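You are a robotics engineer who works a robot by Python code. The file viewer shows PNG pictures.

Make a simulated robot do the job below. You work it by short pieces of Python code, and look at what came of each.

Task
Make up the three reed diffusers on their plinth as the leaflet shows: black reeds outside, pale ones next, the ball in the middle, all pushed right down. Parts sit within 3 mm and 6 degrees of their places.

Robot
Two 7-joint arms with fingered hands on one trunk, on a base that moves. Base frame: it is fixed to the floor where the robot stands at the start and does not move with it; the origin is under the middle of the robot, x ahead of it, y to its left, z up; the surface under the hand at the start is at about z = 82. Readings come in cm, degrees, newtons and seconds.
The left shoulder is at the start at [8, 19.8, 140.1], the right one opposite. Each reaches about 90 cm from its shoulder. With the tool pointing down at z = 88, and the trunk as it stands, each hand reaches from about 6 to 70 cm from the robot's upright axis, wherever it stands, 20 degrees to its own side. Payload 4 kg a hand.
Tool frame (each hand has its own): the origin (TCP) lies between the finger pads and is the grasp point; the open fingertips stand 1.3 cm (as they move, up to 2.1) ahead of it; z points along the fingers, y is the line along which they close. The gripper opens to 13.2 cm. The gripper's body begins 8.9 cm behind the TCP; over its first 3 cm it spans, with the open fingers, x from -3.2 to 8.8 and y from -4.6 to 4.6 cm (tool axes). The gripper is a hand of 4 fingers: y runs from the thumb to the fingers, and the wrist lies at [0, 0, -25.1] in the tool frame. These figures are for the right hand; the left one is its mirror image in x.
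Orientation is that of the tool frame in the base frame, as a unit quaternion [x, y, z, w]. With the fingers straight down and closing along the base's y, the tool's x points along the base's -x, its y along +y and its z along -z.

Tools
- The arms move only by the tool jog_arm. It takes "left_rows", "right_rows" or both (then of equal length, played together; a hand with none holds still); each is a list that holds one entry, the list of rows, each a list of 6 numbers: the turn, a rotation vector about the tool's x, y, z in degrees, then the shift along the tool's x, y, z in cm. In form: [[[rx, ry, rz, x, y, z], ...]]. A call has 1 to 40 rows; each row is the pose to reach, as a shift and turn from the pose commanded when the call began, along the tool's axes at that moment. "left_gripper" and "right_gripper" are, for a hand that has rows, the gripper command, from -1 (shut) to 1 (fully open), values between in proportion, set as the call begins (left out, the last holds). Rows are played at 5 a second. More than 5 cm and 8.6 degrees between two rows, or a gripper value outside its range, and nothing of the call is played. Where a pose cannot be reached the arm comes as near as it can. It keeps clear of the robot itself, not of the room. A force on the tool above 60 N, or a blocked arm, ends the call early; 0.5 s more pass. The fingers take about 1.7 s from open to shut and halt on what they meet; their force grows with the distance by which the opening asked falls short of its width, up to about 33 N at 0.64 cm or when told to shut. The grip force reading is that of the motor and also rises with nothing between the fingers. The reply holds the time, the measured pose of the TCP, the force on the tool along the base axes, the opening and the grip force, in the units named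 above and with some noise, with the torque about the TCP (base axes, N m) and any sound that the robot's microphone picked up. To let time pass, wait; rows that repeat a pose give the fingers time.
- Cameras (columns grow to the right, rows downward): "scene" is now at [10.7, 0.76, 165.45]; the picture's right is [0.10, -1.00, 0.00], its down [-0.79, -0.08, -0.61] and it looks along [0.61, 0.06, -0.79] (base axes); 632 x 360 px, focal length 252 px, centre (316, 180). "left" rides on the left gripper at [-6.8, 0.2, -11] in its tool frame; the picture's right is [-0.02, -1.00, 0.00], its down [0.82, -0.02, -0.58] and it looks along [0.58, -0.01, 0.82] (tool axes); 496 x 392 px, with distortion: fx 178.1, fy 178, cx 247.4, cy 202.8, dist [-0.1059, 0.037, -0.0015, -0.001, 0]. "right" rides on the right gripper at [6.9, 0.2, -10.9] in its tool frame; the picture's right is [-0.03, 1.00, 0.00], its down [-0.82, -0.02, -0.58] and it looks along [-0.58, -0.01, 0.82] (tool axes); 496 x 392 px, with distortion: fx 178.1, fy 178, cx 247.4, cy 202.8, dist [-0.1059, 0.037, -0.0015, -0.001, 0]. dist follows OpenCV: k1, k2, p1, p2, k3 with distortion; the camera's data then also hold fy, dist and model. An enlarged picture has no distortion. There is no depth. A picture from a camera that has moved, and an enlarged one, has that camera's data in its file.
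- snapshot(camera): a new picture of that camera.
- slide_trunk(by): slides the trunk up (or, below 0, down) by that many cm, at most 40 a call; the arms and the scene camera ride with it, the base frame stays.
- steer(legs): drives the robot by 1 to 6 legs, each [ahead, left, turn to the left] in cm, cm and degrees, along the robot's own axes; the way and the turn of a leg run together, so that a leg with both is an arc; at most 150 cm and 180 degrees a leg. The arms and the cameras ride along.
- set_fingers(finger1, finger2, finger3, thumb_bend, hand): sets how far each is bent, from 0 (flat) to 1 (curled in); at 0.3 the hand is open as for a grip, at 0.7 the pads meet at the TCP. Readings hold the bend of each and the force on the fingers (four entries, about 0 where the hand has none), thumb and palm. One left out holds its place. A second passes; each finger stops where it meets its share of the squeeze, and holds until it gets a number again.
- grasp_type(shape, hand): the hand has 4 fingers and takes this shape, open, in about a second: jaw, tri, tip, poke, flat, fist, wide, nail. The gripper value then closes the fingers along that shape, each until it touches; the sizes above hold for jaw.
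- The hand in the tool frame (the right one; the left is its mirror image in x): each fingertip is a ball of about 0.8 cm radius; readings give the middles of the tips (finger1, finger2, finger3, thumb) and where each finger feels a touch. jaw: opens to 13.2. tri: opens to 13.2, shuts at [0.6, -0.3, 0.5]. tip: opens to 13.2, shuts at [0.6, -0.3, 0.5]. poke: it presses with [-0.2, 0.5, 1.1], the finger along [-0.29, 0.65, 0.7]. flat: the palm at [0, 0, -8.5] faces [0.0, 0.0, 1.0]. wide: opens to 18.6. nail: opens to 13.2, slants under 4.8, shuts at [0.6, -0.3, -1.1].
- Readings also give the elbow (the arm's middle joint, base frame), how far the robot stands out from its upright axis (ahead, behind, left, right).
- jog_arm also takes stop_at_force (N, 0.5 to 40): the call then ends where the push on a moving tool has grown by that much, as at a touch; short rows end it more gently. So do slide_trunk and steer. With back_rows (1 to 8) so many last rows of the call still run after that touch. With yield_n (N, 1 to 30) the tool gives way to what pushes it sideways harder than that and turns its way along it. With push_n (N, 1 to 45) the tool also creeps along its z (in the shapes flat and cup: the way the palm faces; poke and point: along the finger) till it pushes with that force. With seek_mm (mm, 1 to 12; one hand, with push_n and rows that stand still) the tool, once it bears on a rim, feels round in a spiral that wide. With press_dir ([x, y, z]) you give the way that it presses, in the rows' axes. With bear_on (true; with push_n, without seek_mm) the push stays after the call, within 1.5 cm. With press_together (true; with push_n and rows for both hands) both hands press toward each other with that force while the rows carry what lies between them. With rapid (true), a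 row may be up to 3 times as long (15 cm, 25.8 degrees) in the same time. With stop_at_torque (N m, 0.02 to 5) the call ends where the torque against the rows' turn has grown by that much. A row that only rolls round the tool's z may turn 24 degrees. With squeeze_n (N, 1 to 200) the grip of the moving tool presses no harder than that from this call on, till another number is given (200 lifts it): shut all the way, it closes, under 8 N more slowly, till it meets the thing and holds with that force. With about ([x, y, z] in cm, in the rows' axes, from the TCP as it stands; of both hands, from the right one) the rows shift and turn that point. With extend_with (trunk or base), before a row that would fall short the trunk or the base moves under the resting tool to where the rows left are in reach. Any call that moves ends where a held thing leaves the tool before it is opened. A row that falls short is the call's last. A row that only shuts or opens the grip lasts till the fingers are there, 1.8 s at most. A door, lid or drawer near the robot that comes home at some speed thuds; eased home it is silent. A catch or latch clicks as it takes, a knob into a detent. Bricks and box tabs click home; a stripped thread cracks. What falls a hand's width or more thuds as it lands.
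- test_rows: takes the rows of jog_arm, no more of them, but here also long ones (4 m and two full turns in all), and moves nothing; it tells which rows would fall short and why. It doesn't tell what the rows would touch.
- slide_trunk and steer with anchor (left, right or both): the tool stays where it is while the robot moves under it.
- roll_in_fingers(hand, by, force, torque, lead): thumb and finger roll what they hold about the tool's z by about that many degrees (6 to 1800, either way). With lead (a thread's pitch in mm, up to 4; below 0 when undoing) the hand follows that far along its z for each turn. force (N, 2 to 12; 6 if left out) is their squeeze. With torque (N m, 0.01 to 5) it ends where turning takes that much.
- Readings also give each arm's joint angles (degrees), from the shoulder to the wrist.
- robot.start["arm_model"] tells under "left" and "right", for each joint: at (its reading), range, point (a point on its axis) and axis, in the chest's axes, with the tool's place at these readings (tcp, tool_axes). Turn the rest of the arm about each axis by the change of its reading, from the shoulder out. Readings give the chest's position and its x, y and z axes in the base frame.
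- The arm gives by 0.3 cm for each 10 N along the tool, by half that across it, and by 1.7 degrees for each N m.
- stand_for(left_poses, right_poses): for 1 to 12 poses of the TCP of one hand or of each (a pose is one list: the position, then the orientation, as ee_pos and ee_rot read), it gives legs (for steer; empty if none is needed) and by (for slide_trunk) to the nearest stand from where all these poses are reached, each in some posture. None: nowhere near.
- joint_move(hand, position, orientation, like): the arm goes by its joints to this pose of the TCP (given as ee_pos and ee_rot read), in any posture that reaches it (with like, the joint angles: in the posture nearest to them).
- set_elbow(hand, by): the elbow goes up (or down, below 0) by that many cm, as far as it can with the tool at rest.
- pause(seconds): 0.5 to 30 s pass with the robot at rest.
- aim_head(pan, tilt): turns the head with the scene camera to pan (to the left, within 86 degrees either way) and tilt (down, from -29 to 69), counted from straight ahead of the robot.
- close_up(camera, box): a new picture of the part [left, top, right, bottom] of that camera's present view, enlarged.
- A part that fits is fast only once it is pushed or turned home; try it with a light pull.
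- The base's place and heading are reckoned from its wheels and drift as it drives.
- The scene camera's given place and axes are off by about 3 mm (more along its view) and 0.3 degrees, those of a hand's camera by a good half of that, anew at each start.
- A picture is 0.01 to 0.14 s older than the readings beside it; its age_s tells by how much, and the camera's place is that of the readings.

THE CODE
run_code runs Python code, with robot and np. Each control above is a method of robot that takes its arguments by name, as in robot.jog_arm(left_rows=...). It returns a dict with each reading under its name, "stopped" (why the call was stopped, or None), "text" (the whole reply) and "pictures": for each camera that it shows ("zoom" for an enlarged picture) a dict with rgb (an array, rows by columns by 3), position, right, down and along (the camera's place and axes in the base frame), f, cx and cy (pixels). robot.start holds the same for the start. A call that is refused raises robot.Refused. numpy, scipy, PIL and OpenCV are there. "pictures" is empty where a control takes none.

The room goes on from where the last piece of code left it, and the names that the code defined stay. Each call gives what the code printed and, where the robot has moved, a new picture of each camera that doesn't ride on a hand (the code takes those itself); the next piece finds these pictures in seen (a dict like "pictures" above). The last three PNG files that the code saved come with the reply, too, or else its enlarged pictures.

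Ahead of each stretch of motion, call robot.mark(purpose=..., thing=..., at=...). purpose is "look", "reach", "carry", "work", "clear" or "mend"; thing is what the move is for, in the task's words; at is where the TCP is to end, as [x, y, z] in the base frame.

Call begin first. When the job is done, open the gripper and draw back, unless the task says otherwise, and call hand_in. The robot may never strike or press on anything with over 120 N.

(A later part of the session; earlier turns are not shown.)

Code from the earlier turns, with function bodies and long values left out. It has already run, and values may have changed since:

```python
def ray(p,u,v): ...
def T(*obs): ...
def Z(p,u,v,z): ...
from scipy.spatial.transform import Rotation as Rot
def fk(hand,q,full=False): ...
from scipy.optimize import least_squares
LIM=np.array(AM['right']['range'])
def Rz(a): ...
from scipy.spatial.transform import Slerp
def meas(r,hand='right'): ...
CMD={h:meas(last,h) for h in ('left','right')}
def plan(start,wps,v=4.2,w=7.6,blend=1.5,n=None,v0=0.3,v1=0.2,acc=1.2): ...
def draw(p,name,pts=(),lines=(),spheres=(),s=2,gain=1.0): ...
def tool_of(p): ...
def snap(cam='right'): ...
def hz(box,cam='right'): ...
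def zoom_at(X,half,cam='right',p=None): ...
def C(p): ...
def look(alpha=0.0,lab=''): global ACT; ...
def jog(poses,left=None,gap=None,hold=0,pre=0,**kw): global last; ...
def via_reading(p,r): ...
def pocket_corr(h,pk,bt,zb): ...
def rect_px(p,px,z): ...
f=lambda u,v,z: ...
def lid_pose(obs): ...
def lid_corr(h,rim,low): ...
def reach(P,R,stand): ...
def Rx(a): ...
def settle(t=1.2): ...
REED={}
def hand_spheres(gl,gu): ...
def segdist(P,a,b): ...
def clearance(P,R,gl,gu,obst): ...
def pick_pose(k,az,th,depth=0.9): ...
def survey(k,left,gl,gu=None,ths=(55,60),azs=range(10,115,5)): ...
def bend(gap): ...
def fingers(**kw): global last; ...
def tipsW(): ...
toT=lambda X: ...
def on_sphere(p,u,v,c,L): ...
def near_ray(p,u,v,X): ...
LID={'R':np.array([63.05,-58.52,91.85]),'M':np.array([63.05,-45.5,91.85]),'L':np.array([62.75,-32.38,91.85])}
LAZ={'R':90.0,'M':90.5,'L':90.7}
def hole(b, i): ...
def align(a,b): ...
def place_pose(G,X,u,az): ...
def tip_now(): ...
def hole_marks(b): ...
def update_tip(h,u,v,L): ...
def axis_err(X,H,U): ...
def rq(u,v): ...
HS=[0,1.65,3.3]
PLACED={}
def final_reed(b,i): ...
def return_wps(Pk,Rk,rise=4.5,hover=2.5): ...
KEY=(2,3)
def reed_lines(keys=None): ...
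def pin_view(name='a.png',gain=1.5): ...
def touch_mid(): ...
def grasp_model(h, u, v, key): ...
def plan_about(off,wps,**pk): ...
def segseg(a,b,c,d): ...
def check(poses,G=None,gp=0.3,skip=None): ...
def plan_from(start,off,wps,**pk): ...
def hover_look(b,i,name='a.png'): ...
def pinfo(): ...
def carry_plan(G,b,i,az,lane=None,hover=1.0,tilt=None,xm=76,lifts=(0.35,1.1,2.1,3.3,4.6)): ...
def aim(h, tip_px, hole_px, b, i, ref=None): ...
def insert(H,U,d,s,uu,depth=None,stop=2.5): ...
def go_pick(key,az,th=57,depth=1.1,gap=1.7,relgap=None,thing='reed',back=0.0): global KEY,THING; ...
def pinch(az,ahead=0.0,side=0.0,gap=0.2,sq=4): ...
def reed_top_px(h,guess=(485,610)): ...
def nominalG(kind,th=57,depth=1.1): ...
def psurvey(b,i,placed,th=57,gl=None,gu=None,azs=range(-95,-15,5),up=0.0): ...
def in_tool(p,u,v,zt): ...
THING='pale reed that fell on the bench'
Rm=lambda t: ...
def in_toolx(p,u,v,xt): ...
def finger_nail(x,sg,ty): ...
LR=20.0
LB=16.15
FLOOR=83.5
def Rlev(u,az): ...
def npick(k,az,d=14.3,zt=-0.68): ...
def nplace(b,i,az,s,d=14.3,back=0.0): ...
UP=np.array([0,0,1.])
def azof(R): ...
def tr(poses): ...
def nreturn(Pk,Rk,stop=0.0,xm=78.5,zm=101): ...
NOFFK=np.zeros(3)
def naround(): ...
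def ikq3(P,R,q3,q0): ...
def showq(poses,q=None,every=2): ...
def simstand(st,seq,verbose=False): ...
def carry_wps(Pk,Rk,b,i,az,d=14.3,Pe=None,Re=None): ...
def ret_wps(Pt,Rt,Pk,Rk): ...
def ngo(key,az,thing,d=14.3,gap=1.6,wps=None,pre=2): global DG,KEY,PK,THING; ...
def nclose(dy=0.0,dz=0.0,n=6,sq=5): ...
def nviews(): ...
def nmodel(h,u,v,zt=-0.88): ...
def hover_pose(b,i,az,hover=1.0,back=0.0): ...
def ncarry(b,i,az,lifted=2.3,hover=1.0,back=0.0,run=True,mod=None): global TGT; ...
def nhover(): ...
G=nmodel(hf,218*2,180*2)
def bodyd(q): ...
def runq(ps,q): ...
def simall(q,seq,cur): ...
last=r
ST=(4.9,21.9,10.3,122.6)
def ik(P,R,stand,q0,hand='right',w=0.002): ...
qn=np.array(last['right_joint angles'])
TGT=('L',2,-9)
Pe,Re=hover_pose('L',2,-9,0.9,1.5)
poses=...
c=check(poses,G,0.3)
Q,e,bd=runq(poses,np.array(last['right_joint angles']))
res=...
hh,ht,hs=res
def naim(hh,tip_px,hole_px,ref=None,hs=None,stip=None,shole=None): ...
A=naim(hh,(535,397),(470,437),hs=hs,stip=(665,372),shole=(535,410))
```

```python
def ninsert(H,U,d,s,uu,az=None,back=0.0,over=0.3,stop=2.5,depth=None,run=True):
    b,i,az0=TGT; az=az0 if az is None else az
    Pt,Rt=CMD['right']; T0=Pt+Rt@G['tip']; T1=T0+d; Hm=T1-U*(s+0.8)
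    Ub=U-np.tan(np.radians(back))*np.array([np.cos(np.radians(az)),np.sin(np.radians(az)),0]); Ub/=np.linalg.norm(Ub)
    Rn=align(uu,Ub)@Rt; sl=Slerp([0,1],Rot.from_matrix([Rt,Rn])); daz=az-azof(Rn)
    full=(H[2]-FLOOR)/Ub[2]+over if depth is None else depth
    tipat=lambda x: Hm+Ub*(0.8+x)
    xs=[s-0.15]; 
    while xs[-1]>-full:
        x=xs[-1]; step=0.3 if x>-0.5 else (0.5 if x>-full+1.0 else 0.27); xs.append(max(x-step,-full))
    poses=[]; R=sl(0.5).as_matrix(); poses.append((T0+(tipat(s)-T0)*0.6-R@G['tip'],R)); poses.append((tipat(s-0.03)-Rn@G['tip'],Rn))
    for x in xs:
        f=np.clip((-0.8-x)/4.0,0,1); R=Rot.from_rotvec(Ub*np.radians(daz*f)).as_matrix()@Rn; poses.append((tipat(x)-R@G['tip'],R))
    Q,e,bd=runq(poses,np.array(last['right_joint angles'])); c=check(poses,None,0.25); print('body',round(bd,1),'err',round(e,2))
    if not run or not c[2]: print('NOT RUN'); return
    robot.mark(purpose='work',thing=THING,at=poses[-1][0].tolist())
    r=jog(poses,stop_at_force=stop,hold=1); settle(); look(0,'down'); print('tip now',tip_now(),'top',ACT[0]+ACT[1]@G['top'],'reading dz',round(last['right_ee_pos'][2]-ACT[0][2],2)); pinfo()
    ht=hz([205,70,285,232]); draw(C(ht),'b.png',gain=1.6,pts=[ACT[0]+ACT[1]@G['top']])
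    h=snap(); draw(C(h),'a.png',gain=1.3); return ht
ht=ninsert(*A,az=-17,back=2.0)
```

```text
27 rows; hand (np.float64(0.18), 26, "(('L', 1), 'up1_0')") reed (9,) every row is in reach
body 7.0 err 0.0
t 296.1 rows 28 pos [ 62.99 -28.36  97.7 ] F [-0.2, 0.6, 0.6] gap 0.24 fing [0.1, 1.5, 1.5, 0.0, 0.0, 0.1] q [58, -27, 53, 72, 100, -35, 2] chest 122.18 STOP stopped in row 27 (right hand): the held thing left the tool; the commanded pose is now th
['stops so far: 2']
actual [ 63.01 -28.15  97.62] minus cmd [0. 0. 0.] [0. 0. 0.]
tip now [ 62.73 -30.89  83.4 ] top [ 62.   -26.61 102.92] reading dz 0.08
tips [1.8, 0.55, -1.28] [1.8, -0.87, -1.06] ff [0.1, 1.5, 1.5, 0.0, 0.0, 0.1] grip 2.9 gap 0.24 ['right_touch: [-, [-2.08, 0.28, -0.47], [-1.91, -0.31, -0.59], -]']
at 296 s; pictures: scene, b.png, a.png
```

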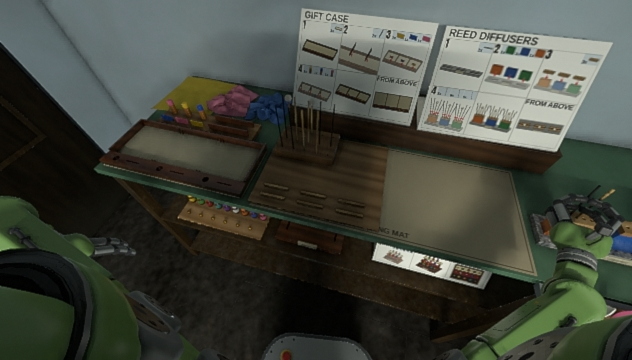

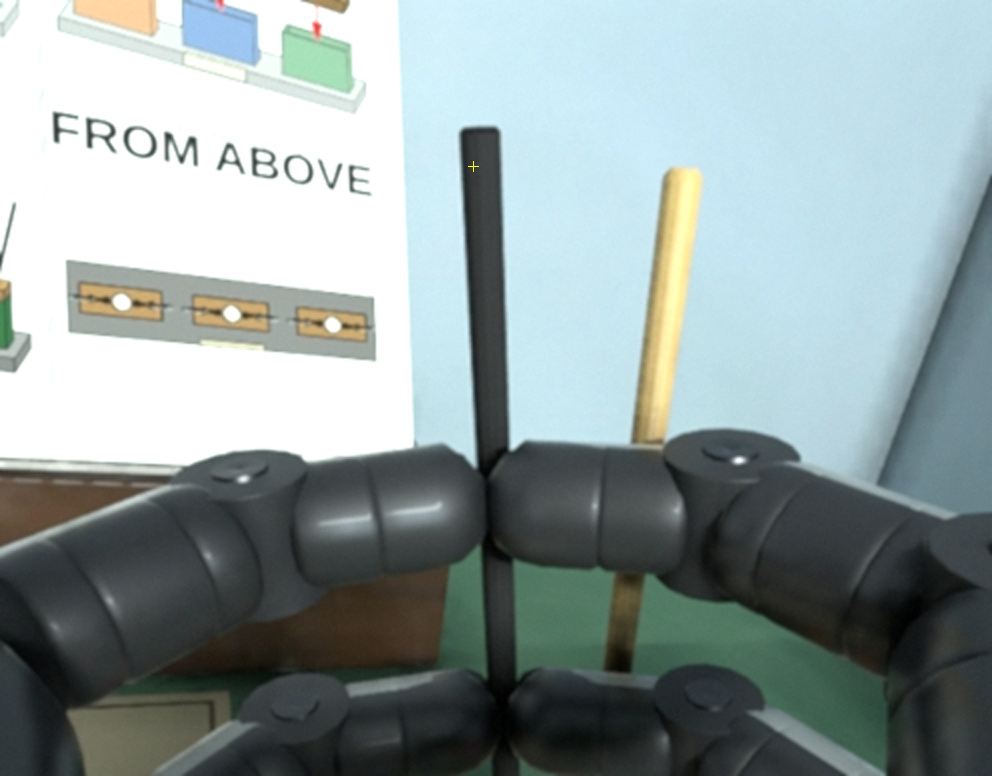

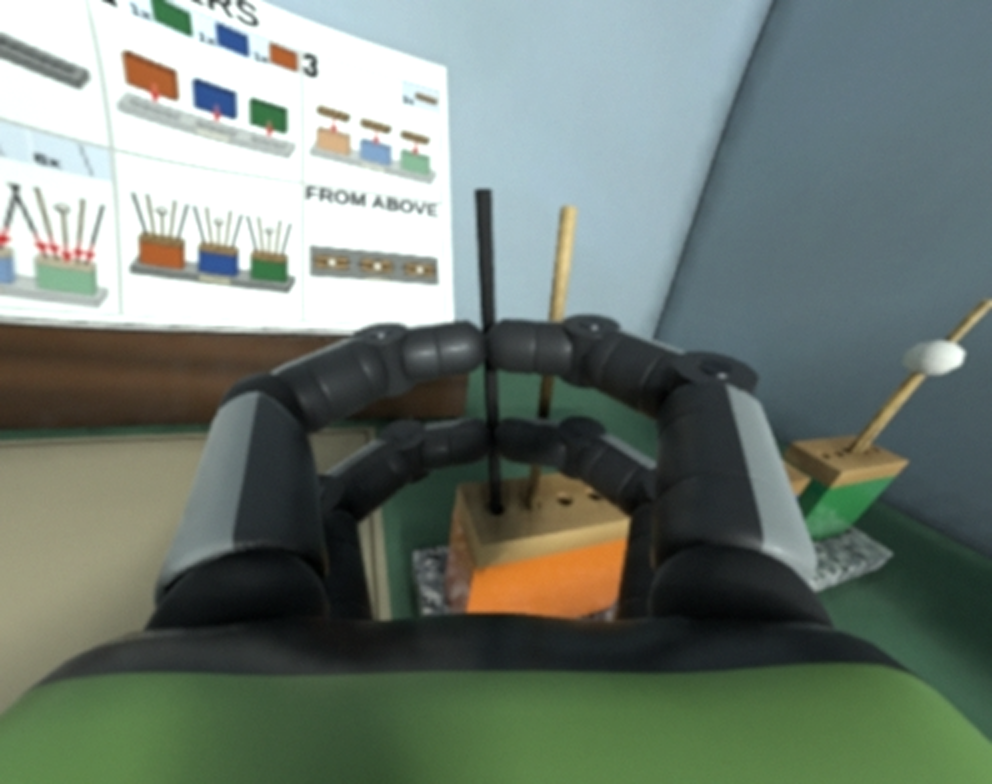

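```python
def onx(p,u,v,x):
    o,d=ray(C(p),u/2,v/2); return o+d*(x-o[0])/d[0]
print(last['right_elbow'])
for x in (62.2,62.5,62.8): print(onx(ht,480,129,x),onx(ht,684,170,x))
hs=zoom_at(np.array([62.5,-28,101.]),30,'scene'); draw(C(hs),'c.png',gain=1.4,pts=[final_reed('L',2)['top'],final_reed('L',1)['top']])
print(final_reed('L',2)['top'],final_reed('L',1)['top'])
```

```text
[18.2, 1.56, 93.48]
[ 62.2  -26.7  103.29] [ 62.2  -29.24 103.3 ]
[ 62.5  -26.78 103.31] [ 62.5  -29.4  103.32]
[ 62.8  -26.87 103.33] [ 62.8  -29.56 103.34]
[ 62.49 -26.87 103.06] [ 62.53 -29.69 103.39]
at 296 s; pictures: c.png
```

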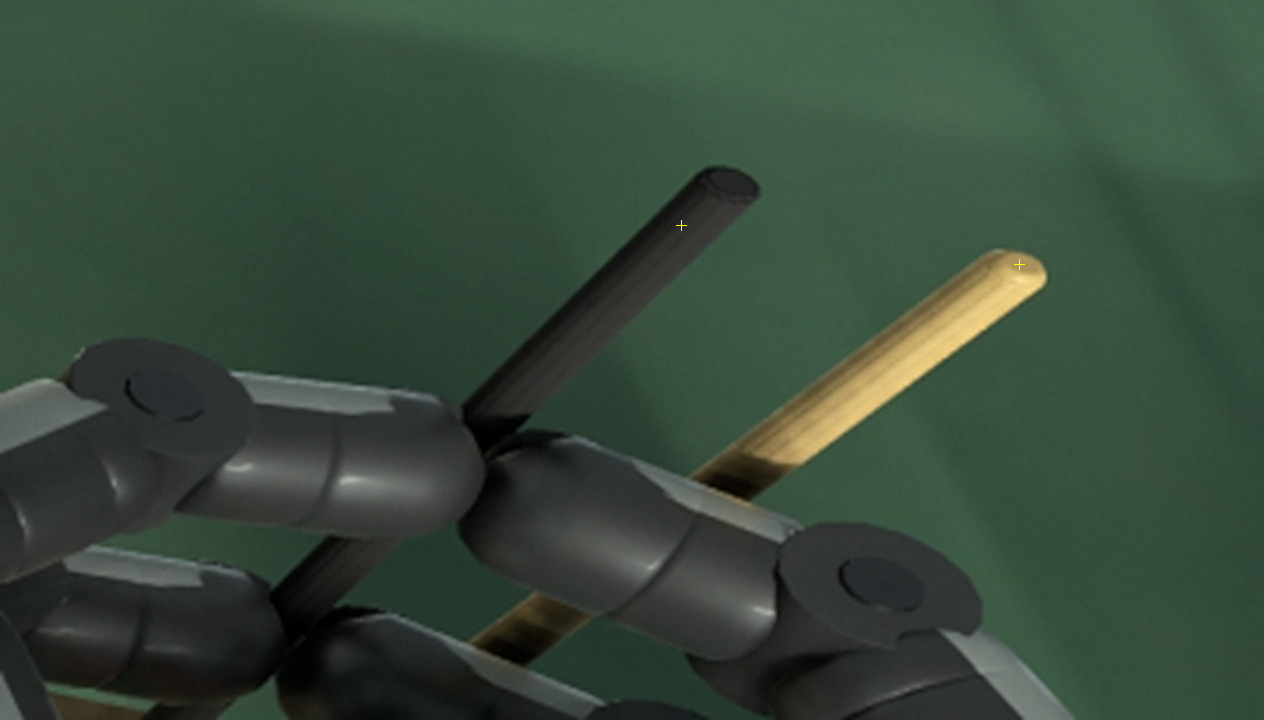

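```python
robot.mark(purpose='clear',thing='black reed',at=CMD['right'][0].tolist())
r=jog([CMD['right']]*3,gap=1.6); settle(1.5); look(0,'open')
ht=hz([205,70,285,232]); draw(C(ht),'b.png',gain=1.6)
hs=zoom_at(np.array([62.5,-28,101.]),30,'scene'); draw(C(hs),'c.png',gain=1.4,pts=[final_reed('L',2)['top'],final_reed('L',1)['top']])
```

```text
t 297.4 rows 3 pos [ 62.99 -28.36  97.7 ] F [0.8, 0.2, -0.2] gap 1.48 fing [0.0, 0.0, 0.0, 0.0, 0.0, 0.0] q [58, -27, 53, 72, 100, -35, 2] chest 122.18 
['stops so far: 2']
actual [ 63.01 -28.14  97.63] minus cmd [0.   0.01 0.  ] [-0.02 -0.    0.  ]
at 297 s; pictures: scene, b.png, c.png
```

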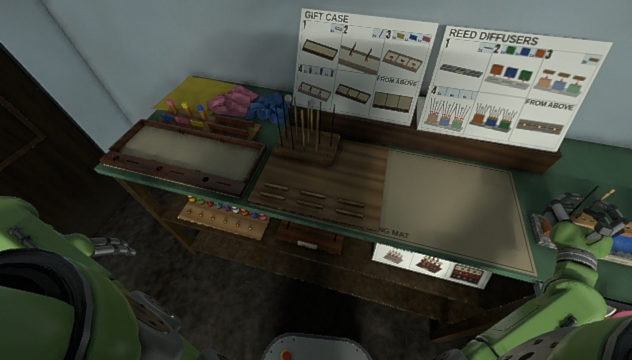

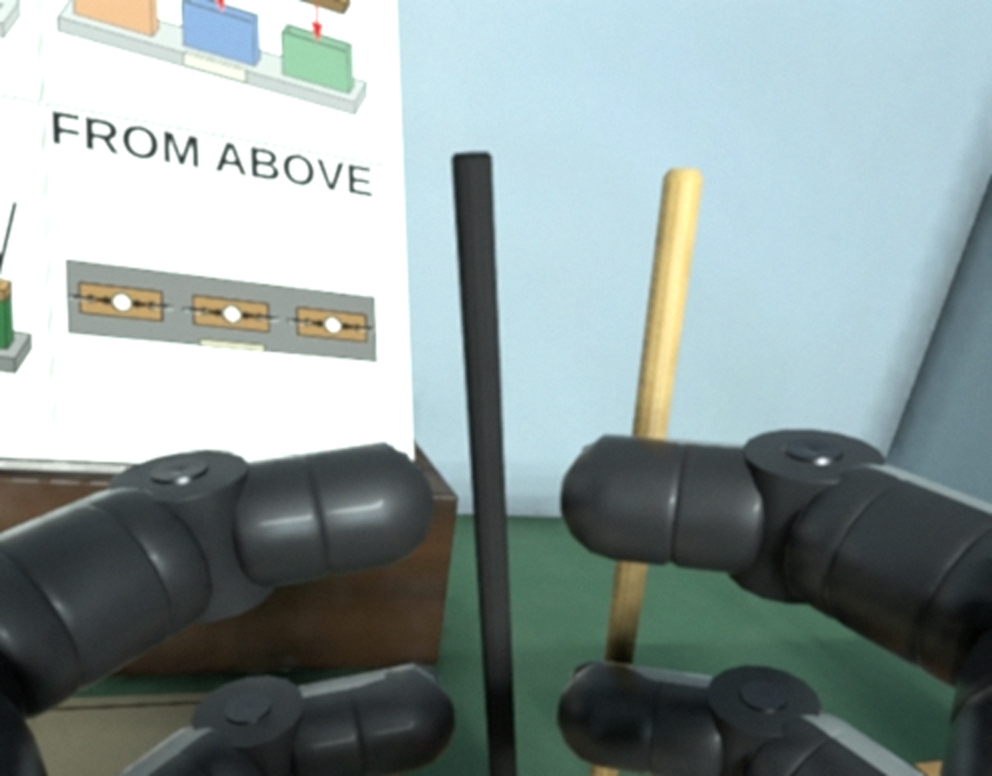

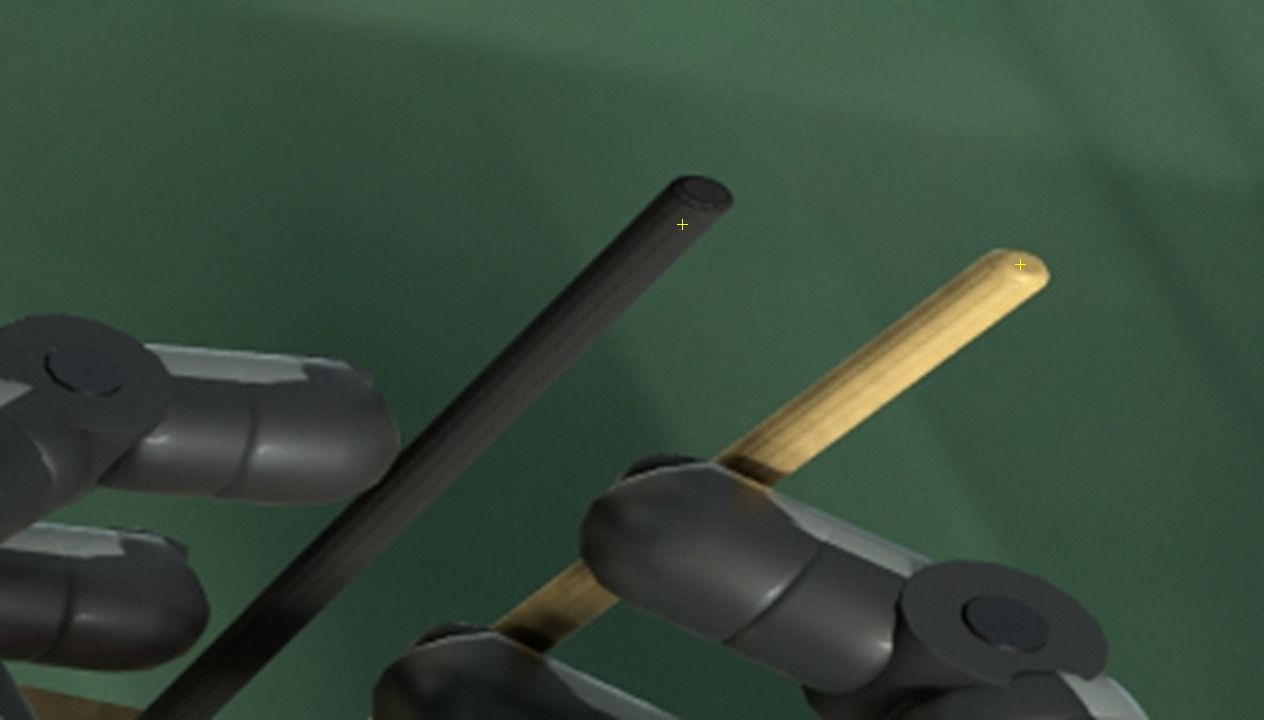

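```python
print(onx(ht,472,155,62.6),onx(ht,684,170,62.5),T((C(ht),472,155),(C(hs),703,192)),T((C(ht),684,170),(C(hs),1021,266)))
def final_reed(b,i):
    H,U=hole(b,i); e=Rz(LAZ[b])@np.array([1.,0,0]); a=np.radians([0,7.1,13.1][abs(i)])*np.sign(i); U=e*np.sin(a)+UP*np.cos(a)
    base=H-U*(H[2]-FLOOR)/U[2]; return dict(kind='O' if i==0 else 'R',base=H,top=base+U*(LB if i==0 else LR))
LID['L']=np.array([62.52,-32.48,91.85]); PLACED[('L',2)]=None
for k in list(PLACED): PLACED[k]=final_reed(*k)
def nplace(b,i,az,s,d=14.3,back=0.0,zt=-0.9):
    H,U=hole(b,i); R=Rlev(U,az); return H+U*(s+d)-R[:,2]*zt,R
pl=dict(PLACED)
for b,i,az in (('R',1,-50),('R',2,-42),('M',-2,-45),('M',-1,-35),('M',1,-20),('M',2,-28),('L',-2,-25),('L',-1,-12)):
    print(b,i)
    for z_ in (az-10,az-5,az,az+5,az+10):
        print('  ',z_,[float(clearance(*nplace(b,i,z_,s),0.25,0.25,pl)[0]) for s in (0,-1,-2,-3,-4,-5,-6,-7,-8.4)],round(reach(*nplace(b,i,z_,-8.4),ST)))
    pl[(b,i)]=final_reed(b,i)
```

```text
[ 62.6  -26.74 103.05] [ 62.5  -29.39 103.32] (array([ 62.89, -26.94, 103.15]), array([0.14, 0.14])) (array([ 62.51, -29.52, 103.38]), array([0.13, 0.13]))
R 1
   -60 [3.5, 2.62, 1.79, 1.08, 0.57, 0.4, 0.64, 0.85, 0.4] 59
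   -55 [3.46, 2.57, 1.74, 1.02, 0.49, 0.32, 0.56, 0.78, 0.32] 59
   -50 [3.42, 2.53, 1.69, 0.95, 0.42, 0.23, 0.49, 0.71, 0.24] 59
   -45 [3.38, 2.47, 1.62, 0.87, 0.32, 0.12, 0.39, 0.62, 0.13] 59
   -40 [3.33, 2.41, 1.55, 0.78, 0.2, 0.0, 0.28, 0.52, 0.01] 59
R 2
   -52 [1.65, 1.33, 1.25, 1.17, 1.09, 1.01, 0.94, 0.86, 0.75] 58
   -47 [1.55, 1.22, 1.15, 1.07, 1.0, 0.93, 0.85, 0.78, 0.67] 58
   -42 [1.45, 1.11, 1.03, 0.96, 0.89, 0.82, 0.75, 0.68, 0.58] 58
   -37 [1.33, 0.97, 0.9, 0.83, 0.77, 0.7, 0.64, 0.57, 0.47] 59
   -32 [1.2, 0.82, 0.75, 0.69, 0.63, 0.56, 0.5, 0.45, 0.36] 59
M -2
   -55 [0.53, 0.33, 0.66, 0.9, 0.37, 0.44, 0.82, 1.22, 1.78] 52
   -50 [0.46, 0.25, 0.59, 0.85, 0.29, 0.36, 0.74, 1.13, 1.68] 52
   -45 [0.39, 0.17, 0.51, 0.79, 0.21, 0.29, 0.66, 1.03, 1.55] 52
   -40 [0.32, 0.08, 0.42, 0.74, 0.14, 0.21, 0.56, 0.91, 1.4] 53
   -35 [0.25, -0.0, 0.31, 0.64, 0.05, 0.11, 0.45, 0.78, 1.24] 53
M -1
   -45 [1.72, 1.53, 1.42, 1.32, 1.21, 1.11, 1.0, 0.89, 0.75] 51
   -40 [1.58, 1.38, 1.29, 1.18, 1.08, 0.98, 0.89, 0.79, 0.64] 52
   -35 [1.43, 1.22, 1.12, 1.03, 0.94, 0.85, 0.75, 0.66, 0.53] 52
   -30 [1.26, 1.03, 0.95, 0.87, 0.78, 0.69, 0.61, 0.52, 0.4] 53
   -25 [1.08, 0.84, 0.76, 0.68, 0.6, 0.53, 0.45, 0.37, 0.26] 54
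M 1
   -30 [3.44, 3.19, 3.0, 2.81, 2.62, 2.44, 2.27, 2.1, 1.87] 51
   -25 [3.2, 2.94, 2.74, 2.55, 2.36, 2.18, 2.0, 1.83, 1.6] 52
   -20 [2.97, 2.69, 2.49, 2.3, 2.11, 1.92, 1.74, 1.56, 1.33] 53
   -15 [2.75, 2.46, 2.26, 2.06, 1.86, 1.67, 1.49, 1.31, 1.07] 54
   -10 [2.56, 2.26, 2.05, 1.84, 1.64, 1.44, 1.25, 1.06, 0.82] 55
M 2
   -38 [1.37, 1.01, 0.94, 0.87, 0.81, 0.74, 0.67, 0.6, 0.51] 50
   -33 [1.24, 0.87, 0.8, 0.73, 0.67, 0.61, 0.55, 0.49, 0.4] 50
   -28 [1.11, 0.7, 0.63, 0.58, 0.52, 0.47, 0.41, 0.35, 0.27] 50
   -23 [0.97, 0.53, 0.47, 0.41, 0.36, 0.31, 0.26, 0.21, 0.13] 51
   -18 [0.82, 0.34, 0.28, 0.23, 0.19, 0.14, 0.1, 0.05, -0.01] 52
L -2
   -35 [0.51, 0.31, 0.63, 0.81, 0.35, 0.2, -0.08, -0.35, -0.8] 44
   -30 [0.43, 0.23, 0.53, 0.82, 0.27, 0.35, 0.1, -0.2, -0.57] 45
   -25 [0.36, 0.15, 0.42, 0.7, 0.18, 0.25, 0.42, 0.17, -0.12] 45
   -20 [0.27, 0.04, 0.29, 0.54, 0.08, 0.14, 0.39, 0.64, 0.39] 47
   -15 [0.18, -0.07, 0.15, 0.37, -0.03, 0.02, 0.23, 0.45, 0.76] 48
L -1
   -22 [0.66, 0.02, -0.16, -0.29, -0.38, -0.52, -0.62, -0.73, -0.89] 45
   -17 [0.78, 0.42, 0.25, 0.13, -0.02, -0.13, -0.28, -0.41, -0.59] 46
   -12 [0.58, 0.26, 0.21, 0.15, 0.1, 0.05, -0.01, -0.09, -0.3] 47
   -7 [0.39, 0.01, -0.03, -0.07, -0.12, -0.16, -0.2, -0.25, -0.3] 49
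   -2 [0.21, -0.23, -0.28, -0.3, -0.34, -0.38, -0.39, -0.44, -0.47] 50
at 297 s; pictures: none, as the robot has not moved
```

```python
def npick(k,az,d=14.0,zt=-1.12):
    o=REED[k]; u=o['top']-o['base']; u=u/np.linalg.norm(u); L=LB if o['kind']=='O' else LR
    R=Rlev(u,az); return o['top']-u*(L-d)-R[:,2]*zt,R
def ret_wps(Pt,Rt,Pk,Rk):
    a0=azof(Rt); a1=azof(Rk); wps=[(Pt-Rt[:,2]*2.0,Rt)]
    P1=Pt-Rt[:,2]*6.5; P1[0]=min(P1[0],58.8)
    if Pt[1]<-31: wps+=[(P1,Rlev(UP,0.85*a0)),(np.array([59.5,-24.5,98.5]),Rlev(UP,2))]
    else: wps+=[(np.array([61,Pt[1]+4.5,98.5]),Rlev(UP,a0*0.3))]
    return wps+[(np.array([72,-15,99.]),Rlev(UP,10)),(np.array([77,3,99.]),Rlev(UP,0.6*a1)),(Pk-Rk[:,2]*7,Rk),(Pk-Rk[:,2]*2.5,Rk),(Pk,Rk)]
def carry_wps(Pk,Rk,b,i,az,d=14.3,Pe=None,Re=None):
    if Pe is None: Pe,Re=nplace(b,i,az,1.0,d)
    a1=azof(Rk); zc=max(Pe[2]+2.2,109.3)
    P1=Pk+Rk[:,0]*6.5-Rk[:,2]*3.0
    wps=[(Pk+Rk[:,0]*4.6,Rk),(P1,Rk),(np.r_[min(P1[0],72),min(P1[1]-6,29),zc-2.5],Rlev(UP,a1-3)),(np.array([78,4,zc]),Rlev(UP,0.6*a1)),(np.array([76,-15,zc]),Rlev(UP,6))]
    wps+=[(np.r_[70.5,Pe[1]+4,zc],Rlev(Re[:,0],0.75*az)),(np.r_[Pe[0]+2,Pe[1]+0.3,zc-0.6],Re)]
    return wps+[(Pe,Re)]
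def ngo(key,az,thing,d=14.0,gap=1.6,wps=None,pre=2,zt=-1.12,PR=None):
    global KEY,THING,PK,DG
    Pk,Rk=npick(key,az,d,zt) if PR is None else PR; w=ret_wps(*CMD['right'],Pk-NOFFK,Rk)
    if wps is not None: w=wps+w[-3:]
    poses=plan(CMD['right'],w[:-1],blend=1.0,v=4.4,v1=1.0,w=7.0); poses+=plan(poses[-1],w[-1:],v=1.1,v0=1.0,acc=0.5)
    c0=check(poses,None,gap,key); Q,e,bd=runq(poses,np.array(last['right_joint angles'])); print('body',round(bd,1),'err',round(e,2),np.round(Q[-1]).astype(int))
    if not (c0[0]>0.05 and c0[2]) or len(poses)+pre+1>40 or bd<7.3: print('NOT RUN',[round(float(bodyd(q)),1) for q in Q]); return None
    KEY=key; THING=thing; PK=(Pk,Rk); DG=d
    robot.mark(purpose='reach',thing=thing,at=Pk.tolist())
    r=jog(poses,gap=gap,pre=pre,hold=1)
    if r['stopped']: return None
    settle(); look(0,'around'); Pm=0.5*(ACT[0]+meas(last)[0]); print('target in tool',Rk.T@(Pk-Pm),'act-cmd',Pm-CMD['right'][0])
    return nviews()
def ik(P,R,stand,q0,hand='right',w=0.002):
    bx,by,h,cz=stand
    Pc=Rz(-h)@(np.array(P)-np.array([bx,by,cz])); Rc=Rz(-h)@R
    def f(q):
        p,r=fk(hand,q)
        return np.r_[p-Pc,20*Rot.from_matrix(r@Rc.T).as_rotvec(),w*(q-q0)]
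    s=least_squares(f,np.clip(q0,LIM[:,0]+2.1,LIM[:,1]-2.1),bounds=(LIM[:,0]+2,LIM[:,1]-2))
    return s.x,np.linalg.norm(s.fun[:6])
ST=(4.9,21.9,10.3,122.2); STAND=ST
res=ngo((0,3),45,'pale reed',pre=0)
```

```text
26 rows; hand (np.float64(0.26), 0, "(('L', 1), 'up1_0')") reed (9,) every row is in reach
body 8.7 err 0.0 [-16  -9  58  47  75 -23  29]
t 303.6 rows 27 pos [72.79 40.54 96.39] F [0.3, 0.2, 0.3] gap 1.48 fing [0.0, 0.1, 0.0, 0.0, 0.1, 0.1] q [-16, -8, 55, 50, 74, -23, 31] chest 122.43 
['stops so far: 2']
actual [72.63 40.49 96.46] minus cmd [ 0.11 -0.18 -0.33] [-0.07  0.08 -0.14]
target in tool [ 0.35 -0.26 -0.03] act-cmd [ 0.19 -0.16 -0.36]
at 304 s; pictures: scene, a.png, c.png
```

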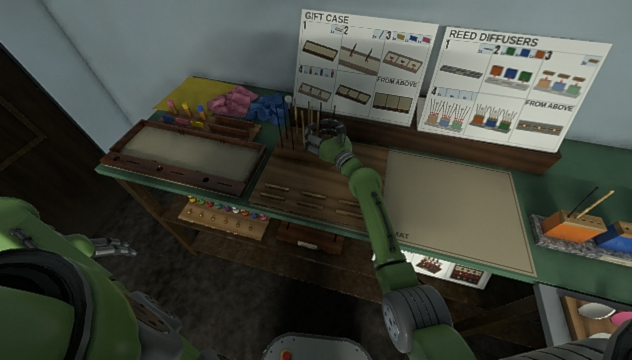

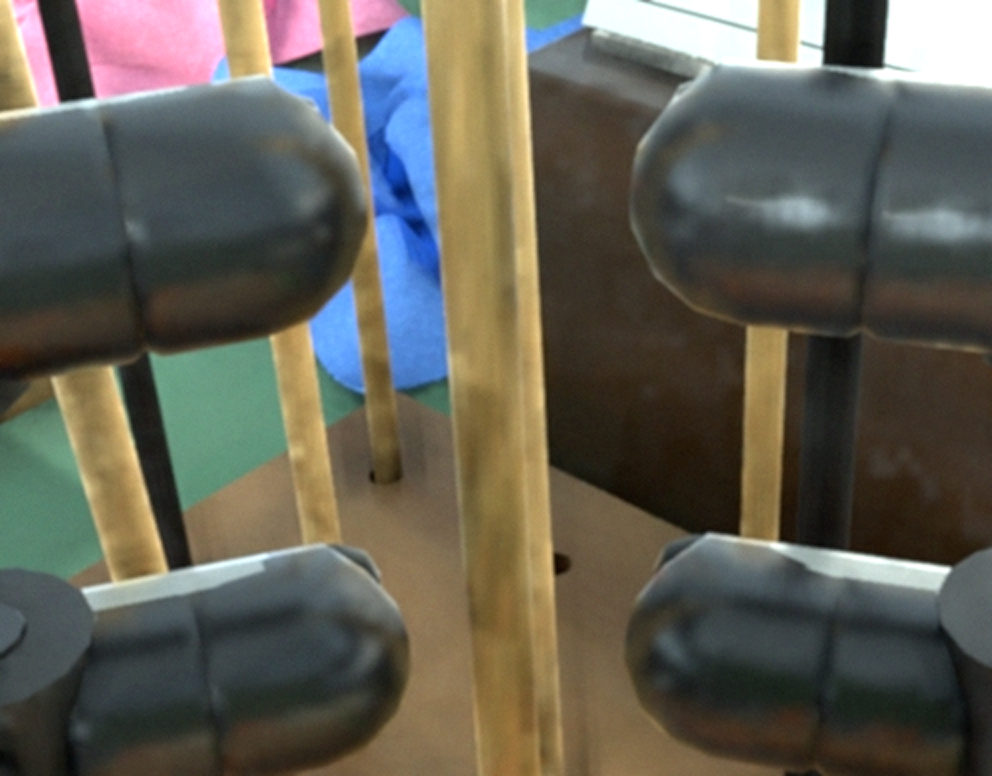

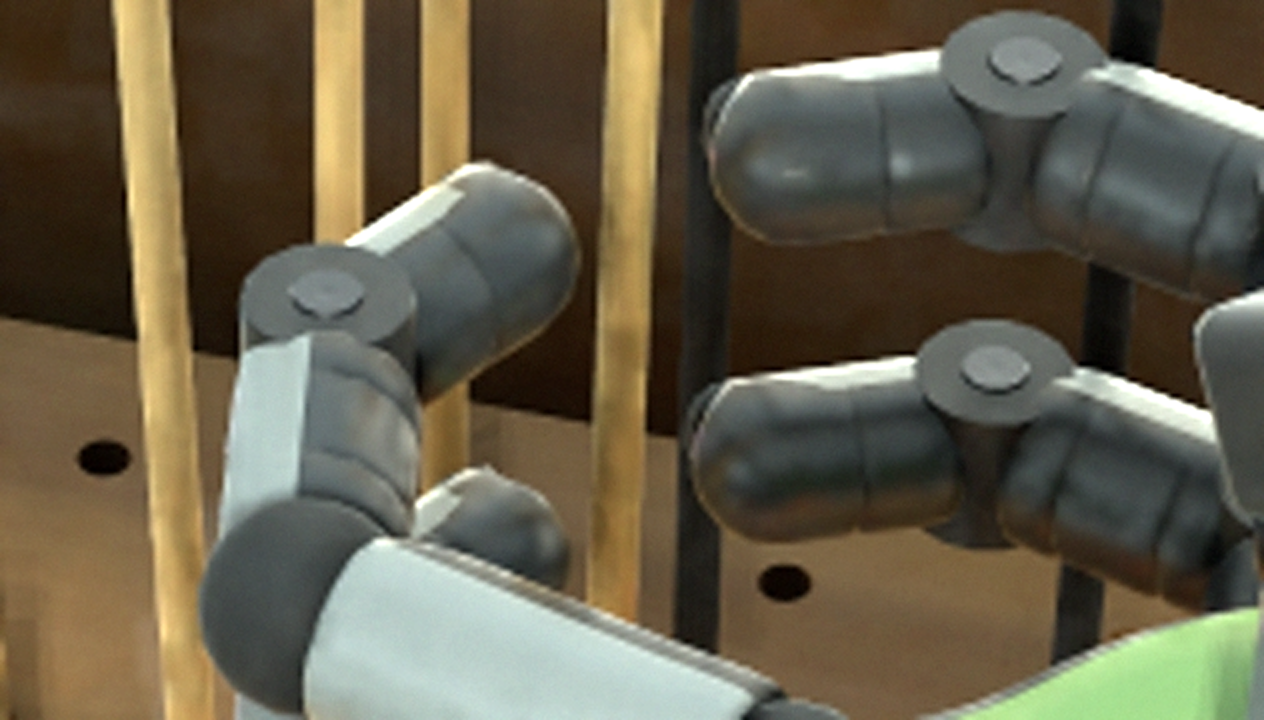

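```python
def nmeas(hu,hl,su,sl_):
    Pt,Rt=CMD['right']; cam=np.array([15,24.4]); v=Pt[:2]-cam; a=np.radians(azof(Rt))-np.arctan2(v[1],v[0]); D=np.linalg.norm(Pt-np.array([15,24.4,147.5])); sc=107*78.5/D; out=[]
    for h_,s_,k in ((hu,su,160),(hl,sl_,130)):
        dy=(h_[2]-(h_[0]+h_[1])/2)/k; o=(s_[2]-(s_[0]+s_[1])/2)/sc; out.append((dy,(np.cos(a)*dy-o)/np.sin(a)))
    out=np.array(out); print('dy,dz upper/lower',np.round(out,2).tolist(),'view angle',round(np.degrees(a))); return out.mean(0)
def nclose(dy=0.0,dz=0.0,n=5,sq=3):
    Pt,Rt=CMD['right']; P=Pt+Rt[:,1]*dy+Rt[:,2]*dz
    r=jog([(P,Rt)]*n,gap=0.36,squeeze_n=sq); settle(0.8); pinfo(); look(0,'closed')
    h,hs=nviews(); ht=hz([205,70,285,232]); draw(C(ht),'b.png',gain=1.6,s=1); return ht
dy,dz=nmeas((367,631,476.5),(409,627,503.5),(579,711,627),(570,692,616.5))
ht=nclose(dy,dz-0.12)
```

```text
dy,dz upper/lower [[-0.14, 0.09], [-0.11, 0.08]] view angle 29
t 305.1 rows 5 pos [72.43 40.66 96.43] F [0.3, 0.2, -0.4] gap 0.38 fing [0.1, 0.1, 0.0, 0.1, 0.0, 0.0] q [-16, -8, 55, 50, 74, -23, 31] chest 122.43 STOP stopped in row 5 (right hand): the held thing left the tool; the commanded pose is now the
['stops so far: 2']
tips [1.8, 0.84, -1.09] [1.79, -1.02, -1.06] ff [0.1, 0.1, 0.0, 0.1, 0.0, 0.0] grip 0.0 gap 0.38 []
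actual [72.55 40.47 96.53] minus cmd [0. 0. 0.] [0. 0. 0.]
at 305 s; pictures: scene, a.png, c.png, b.png
```

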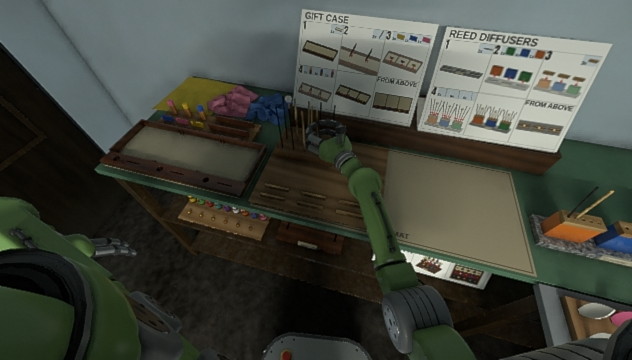

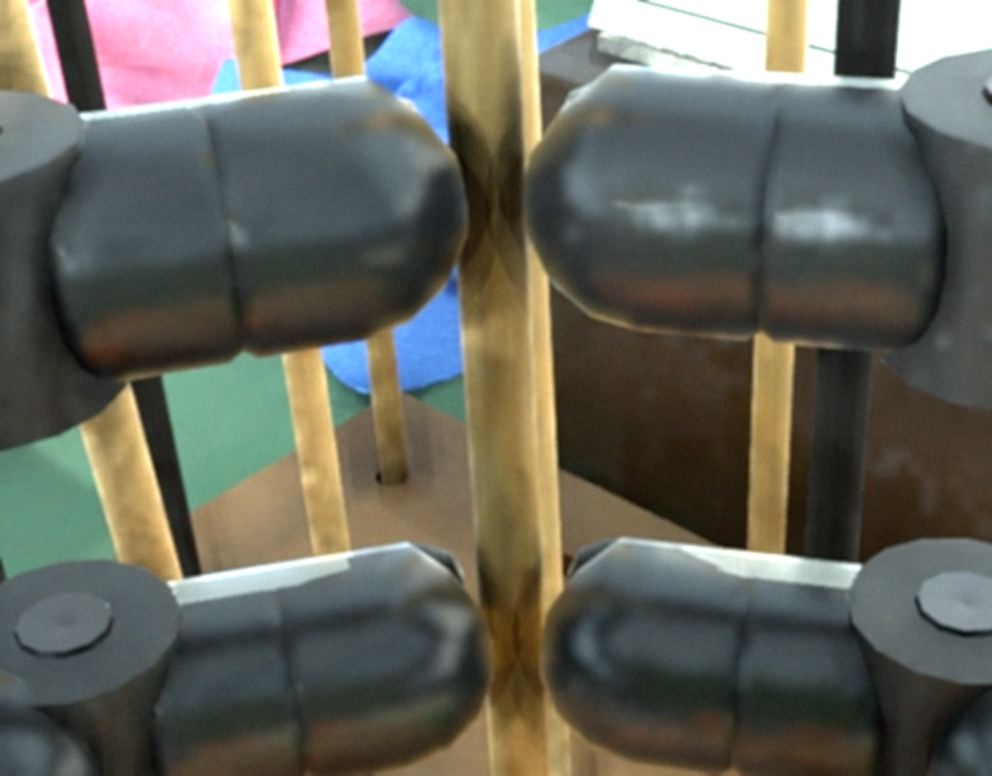

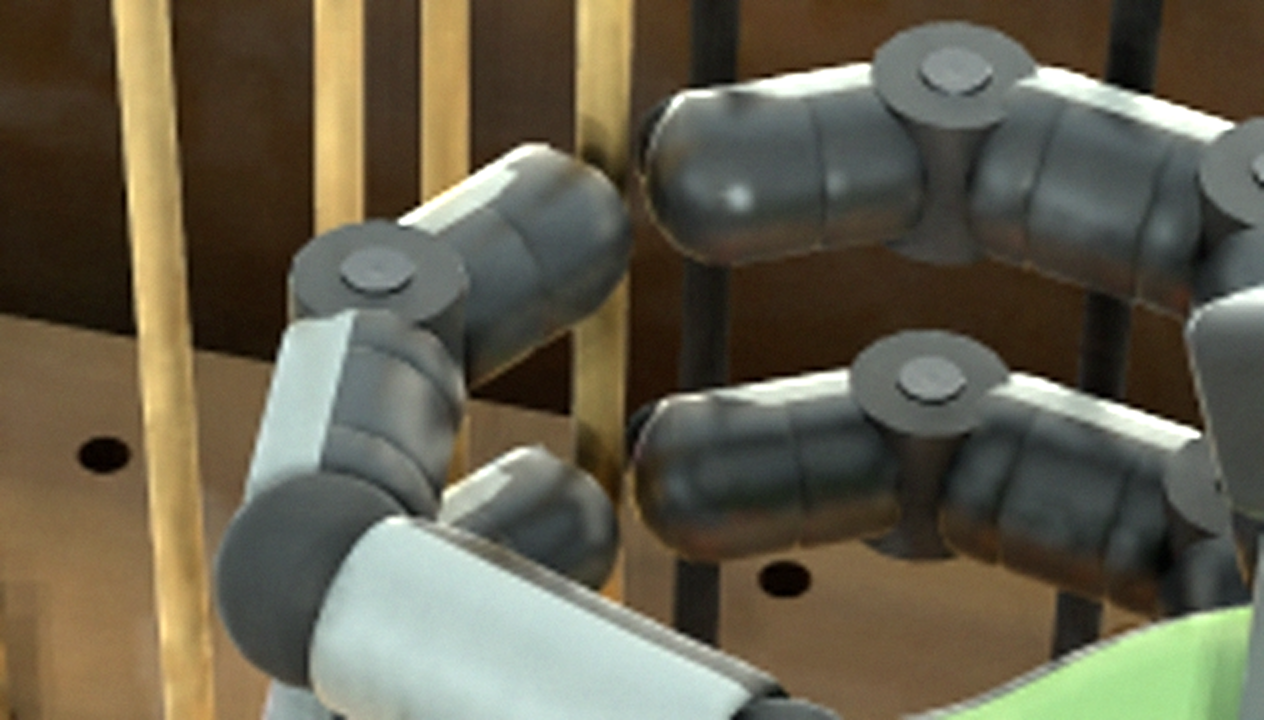

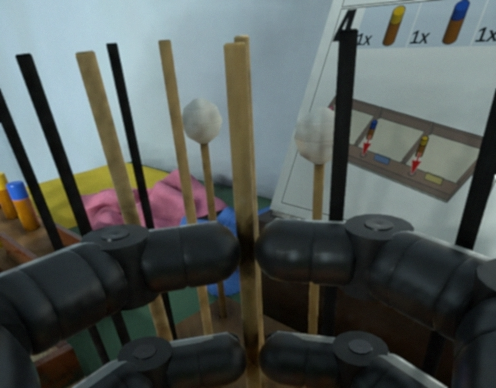

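```python
dy,dz=nmeas((467,524,487),(487,545,512),(631,648,603),(618,636,599))
Pt,Rt=CMD['right']
robot.mark(purpose='mend',thing='pale reed',at=(Pt+Rt[:,2]*0.55).tolist())
r=jog([(Pt+Rt[:,2]*t+Rt[:,1]*dy*min(t*2,1),Rt) for t in (0,0.15,0.4,0.55,0.55)],gap=1.1); settle(); look(0,'around2')
h,hs=nviews()
```

```text
dy,dz upper/lower [[-0.05, 0.6], [-0.03, 0.48]] view angle 29
t 306.5 rows 5 pos [72.92 41.04 96.48] F [-0.3, -0.1, 0.5] gap 1.05 fing [0.0, 0.0, 0.0, 0.0, 0.0, 0.0] q [-16, -7, 54, 50, 74, -23, 31] chest 122.43 
['stops so far: 2']
actual [72.89 41.   96.56] minus cmd [-0.02  0.11  0.03] [-0.07 -0.04 -0.1 ]
at 307 s; pictures: scene, a.png, c.png
```

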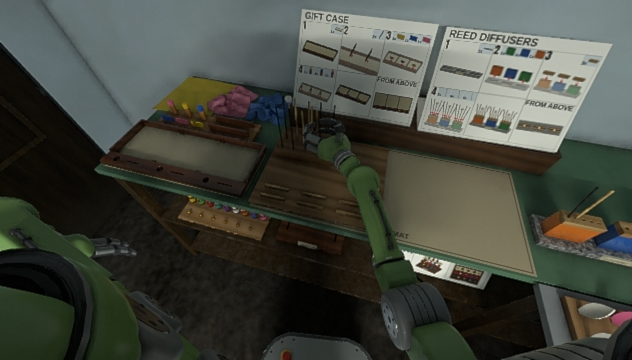

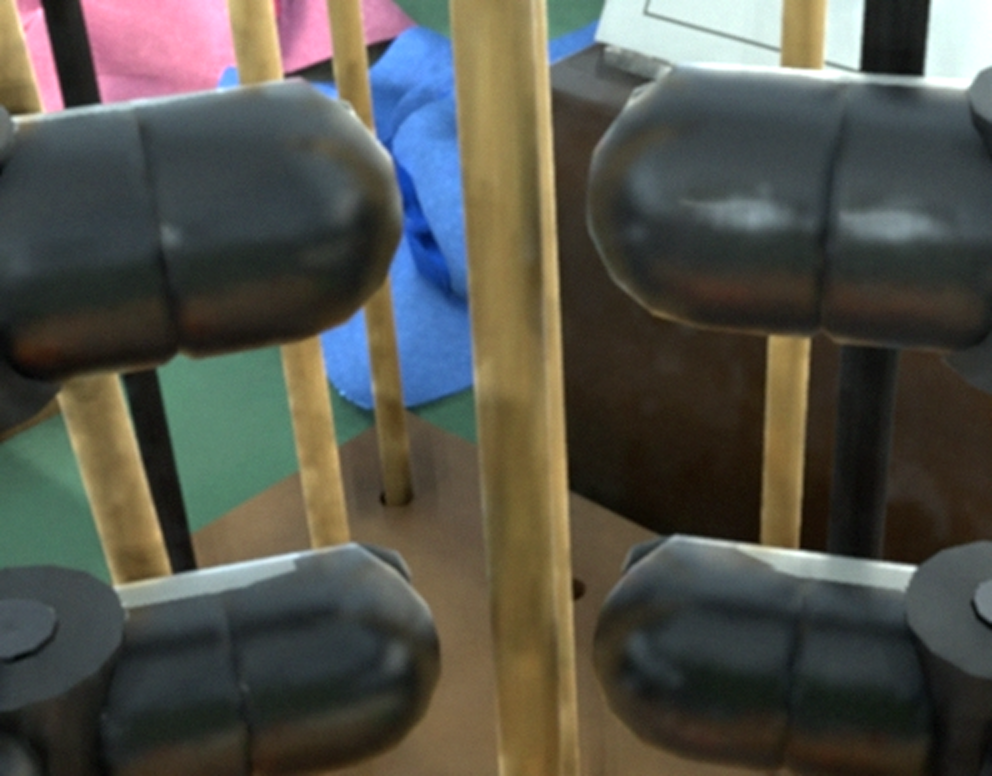

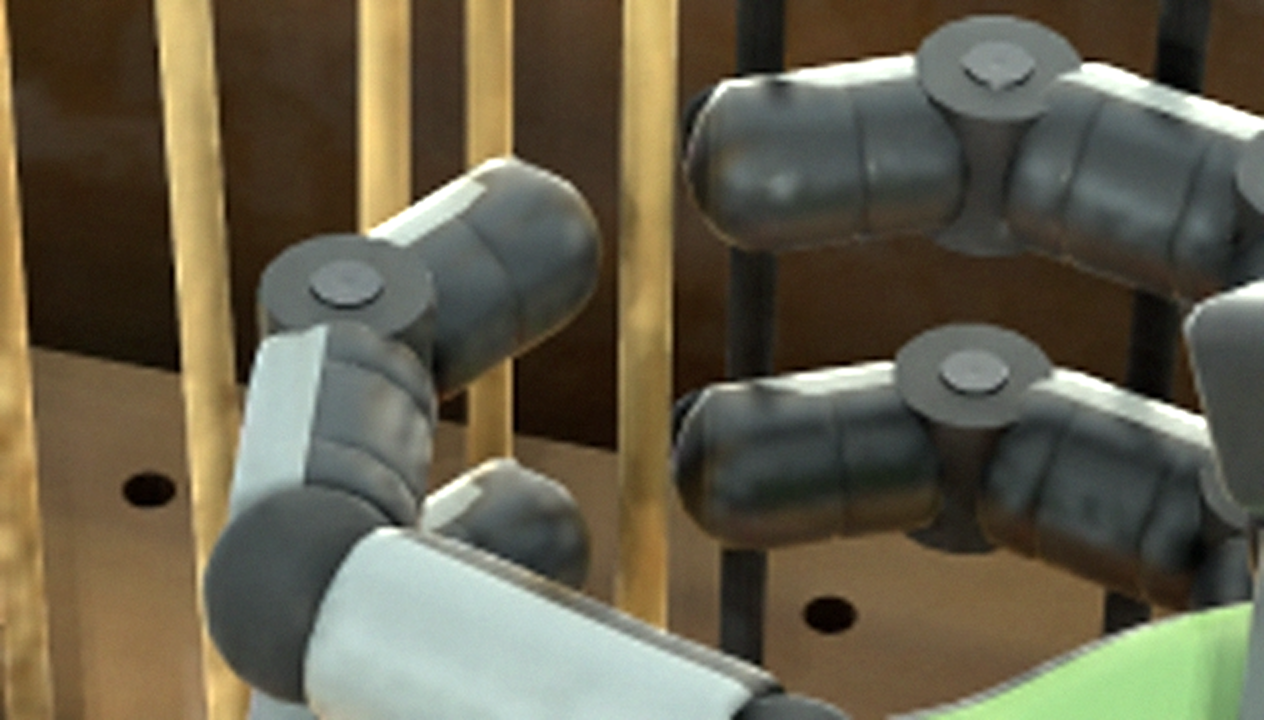

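```python
def nclose(dy=0.0,dz=0.0,n=6,sq=4,gap=0):
    Pt,Rt=CMD['right']; P=Pt+Rt[:,1]*dy+Rt[:,2]*dz
    r=jog([(P,Rt)]*n,gap=gap,squeeze_n=sq); settle(0.8); pinfo(); look(0,'closed')
    h,hs=nviews(); ht=hz([205,70,285,232]); draw(C(ht),'b.png',gain=1.6,s=1); return ht
dy,dz=nmeas((402,588,502),(439,594,526.5),(601,688,646.5),(590,676,642.5))
ht=nclose(dy,-0.03)
```

```text
dy,dz upper/lower [[0.04, 0.04], [0.08, -0.05]] view angle 29
t 308.5 rows 6 pos [72.93 40.93 96.52] F [0.6, -0.4, 0.1] gap 0.29 fing [2.3, 3.2, 2.9, 0.1, 2.5, 0.0] q [-16, -7, 54, 50, 74, -23, 31] chest 122.43 
['stops so far: 2']
tips [1.78, 0.84, -1.26] [1.82, -0.88, -1.15] ff [2.3, 3.2, 2.9, 0.1, 2.5, 0.0] grip 3.8 gap 0.29 ['right_touch: [[1.82, 0.22, -1.21], [-1.89, 0.27, -1.29], [-1.79, -0.15, -1.22], [1.85, -0.3, -1.12]]']
actual [72.92 40.82 96.41] minus cmd [-0.01 -0.   -0.11] [-0.14 -0.13 -0.09]
at 309 s; pictures: scene, a.png, c.png, b.png
```

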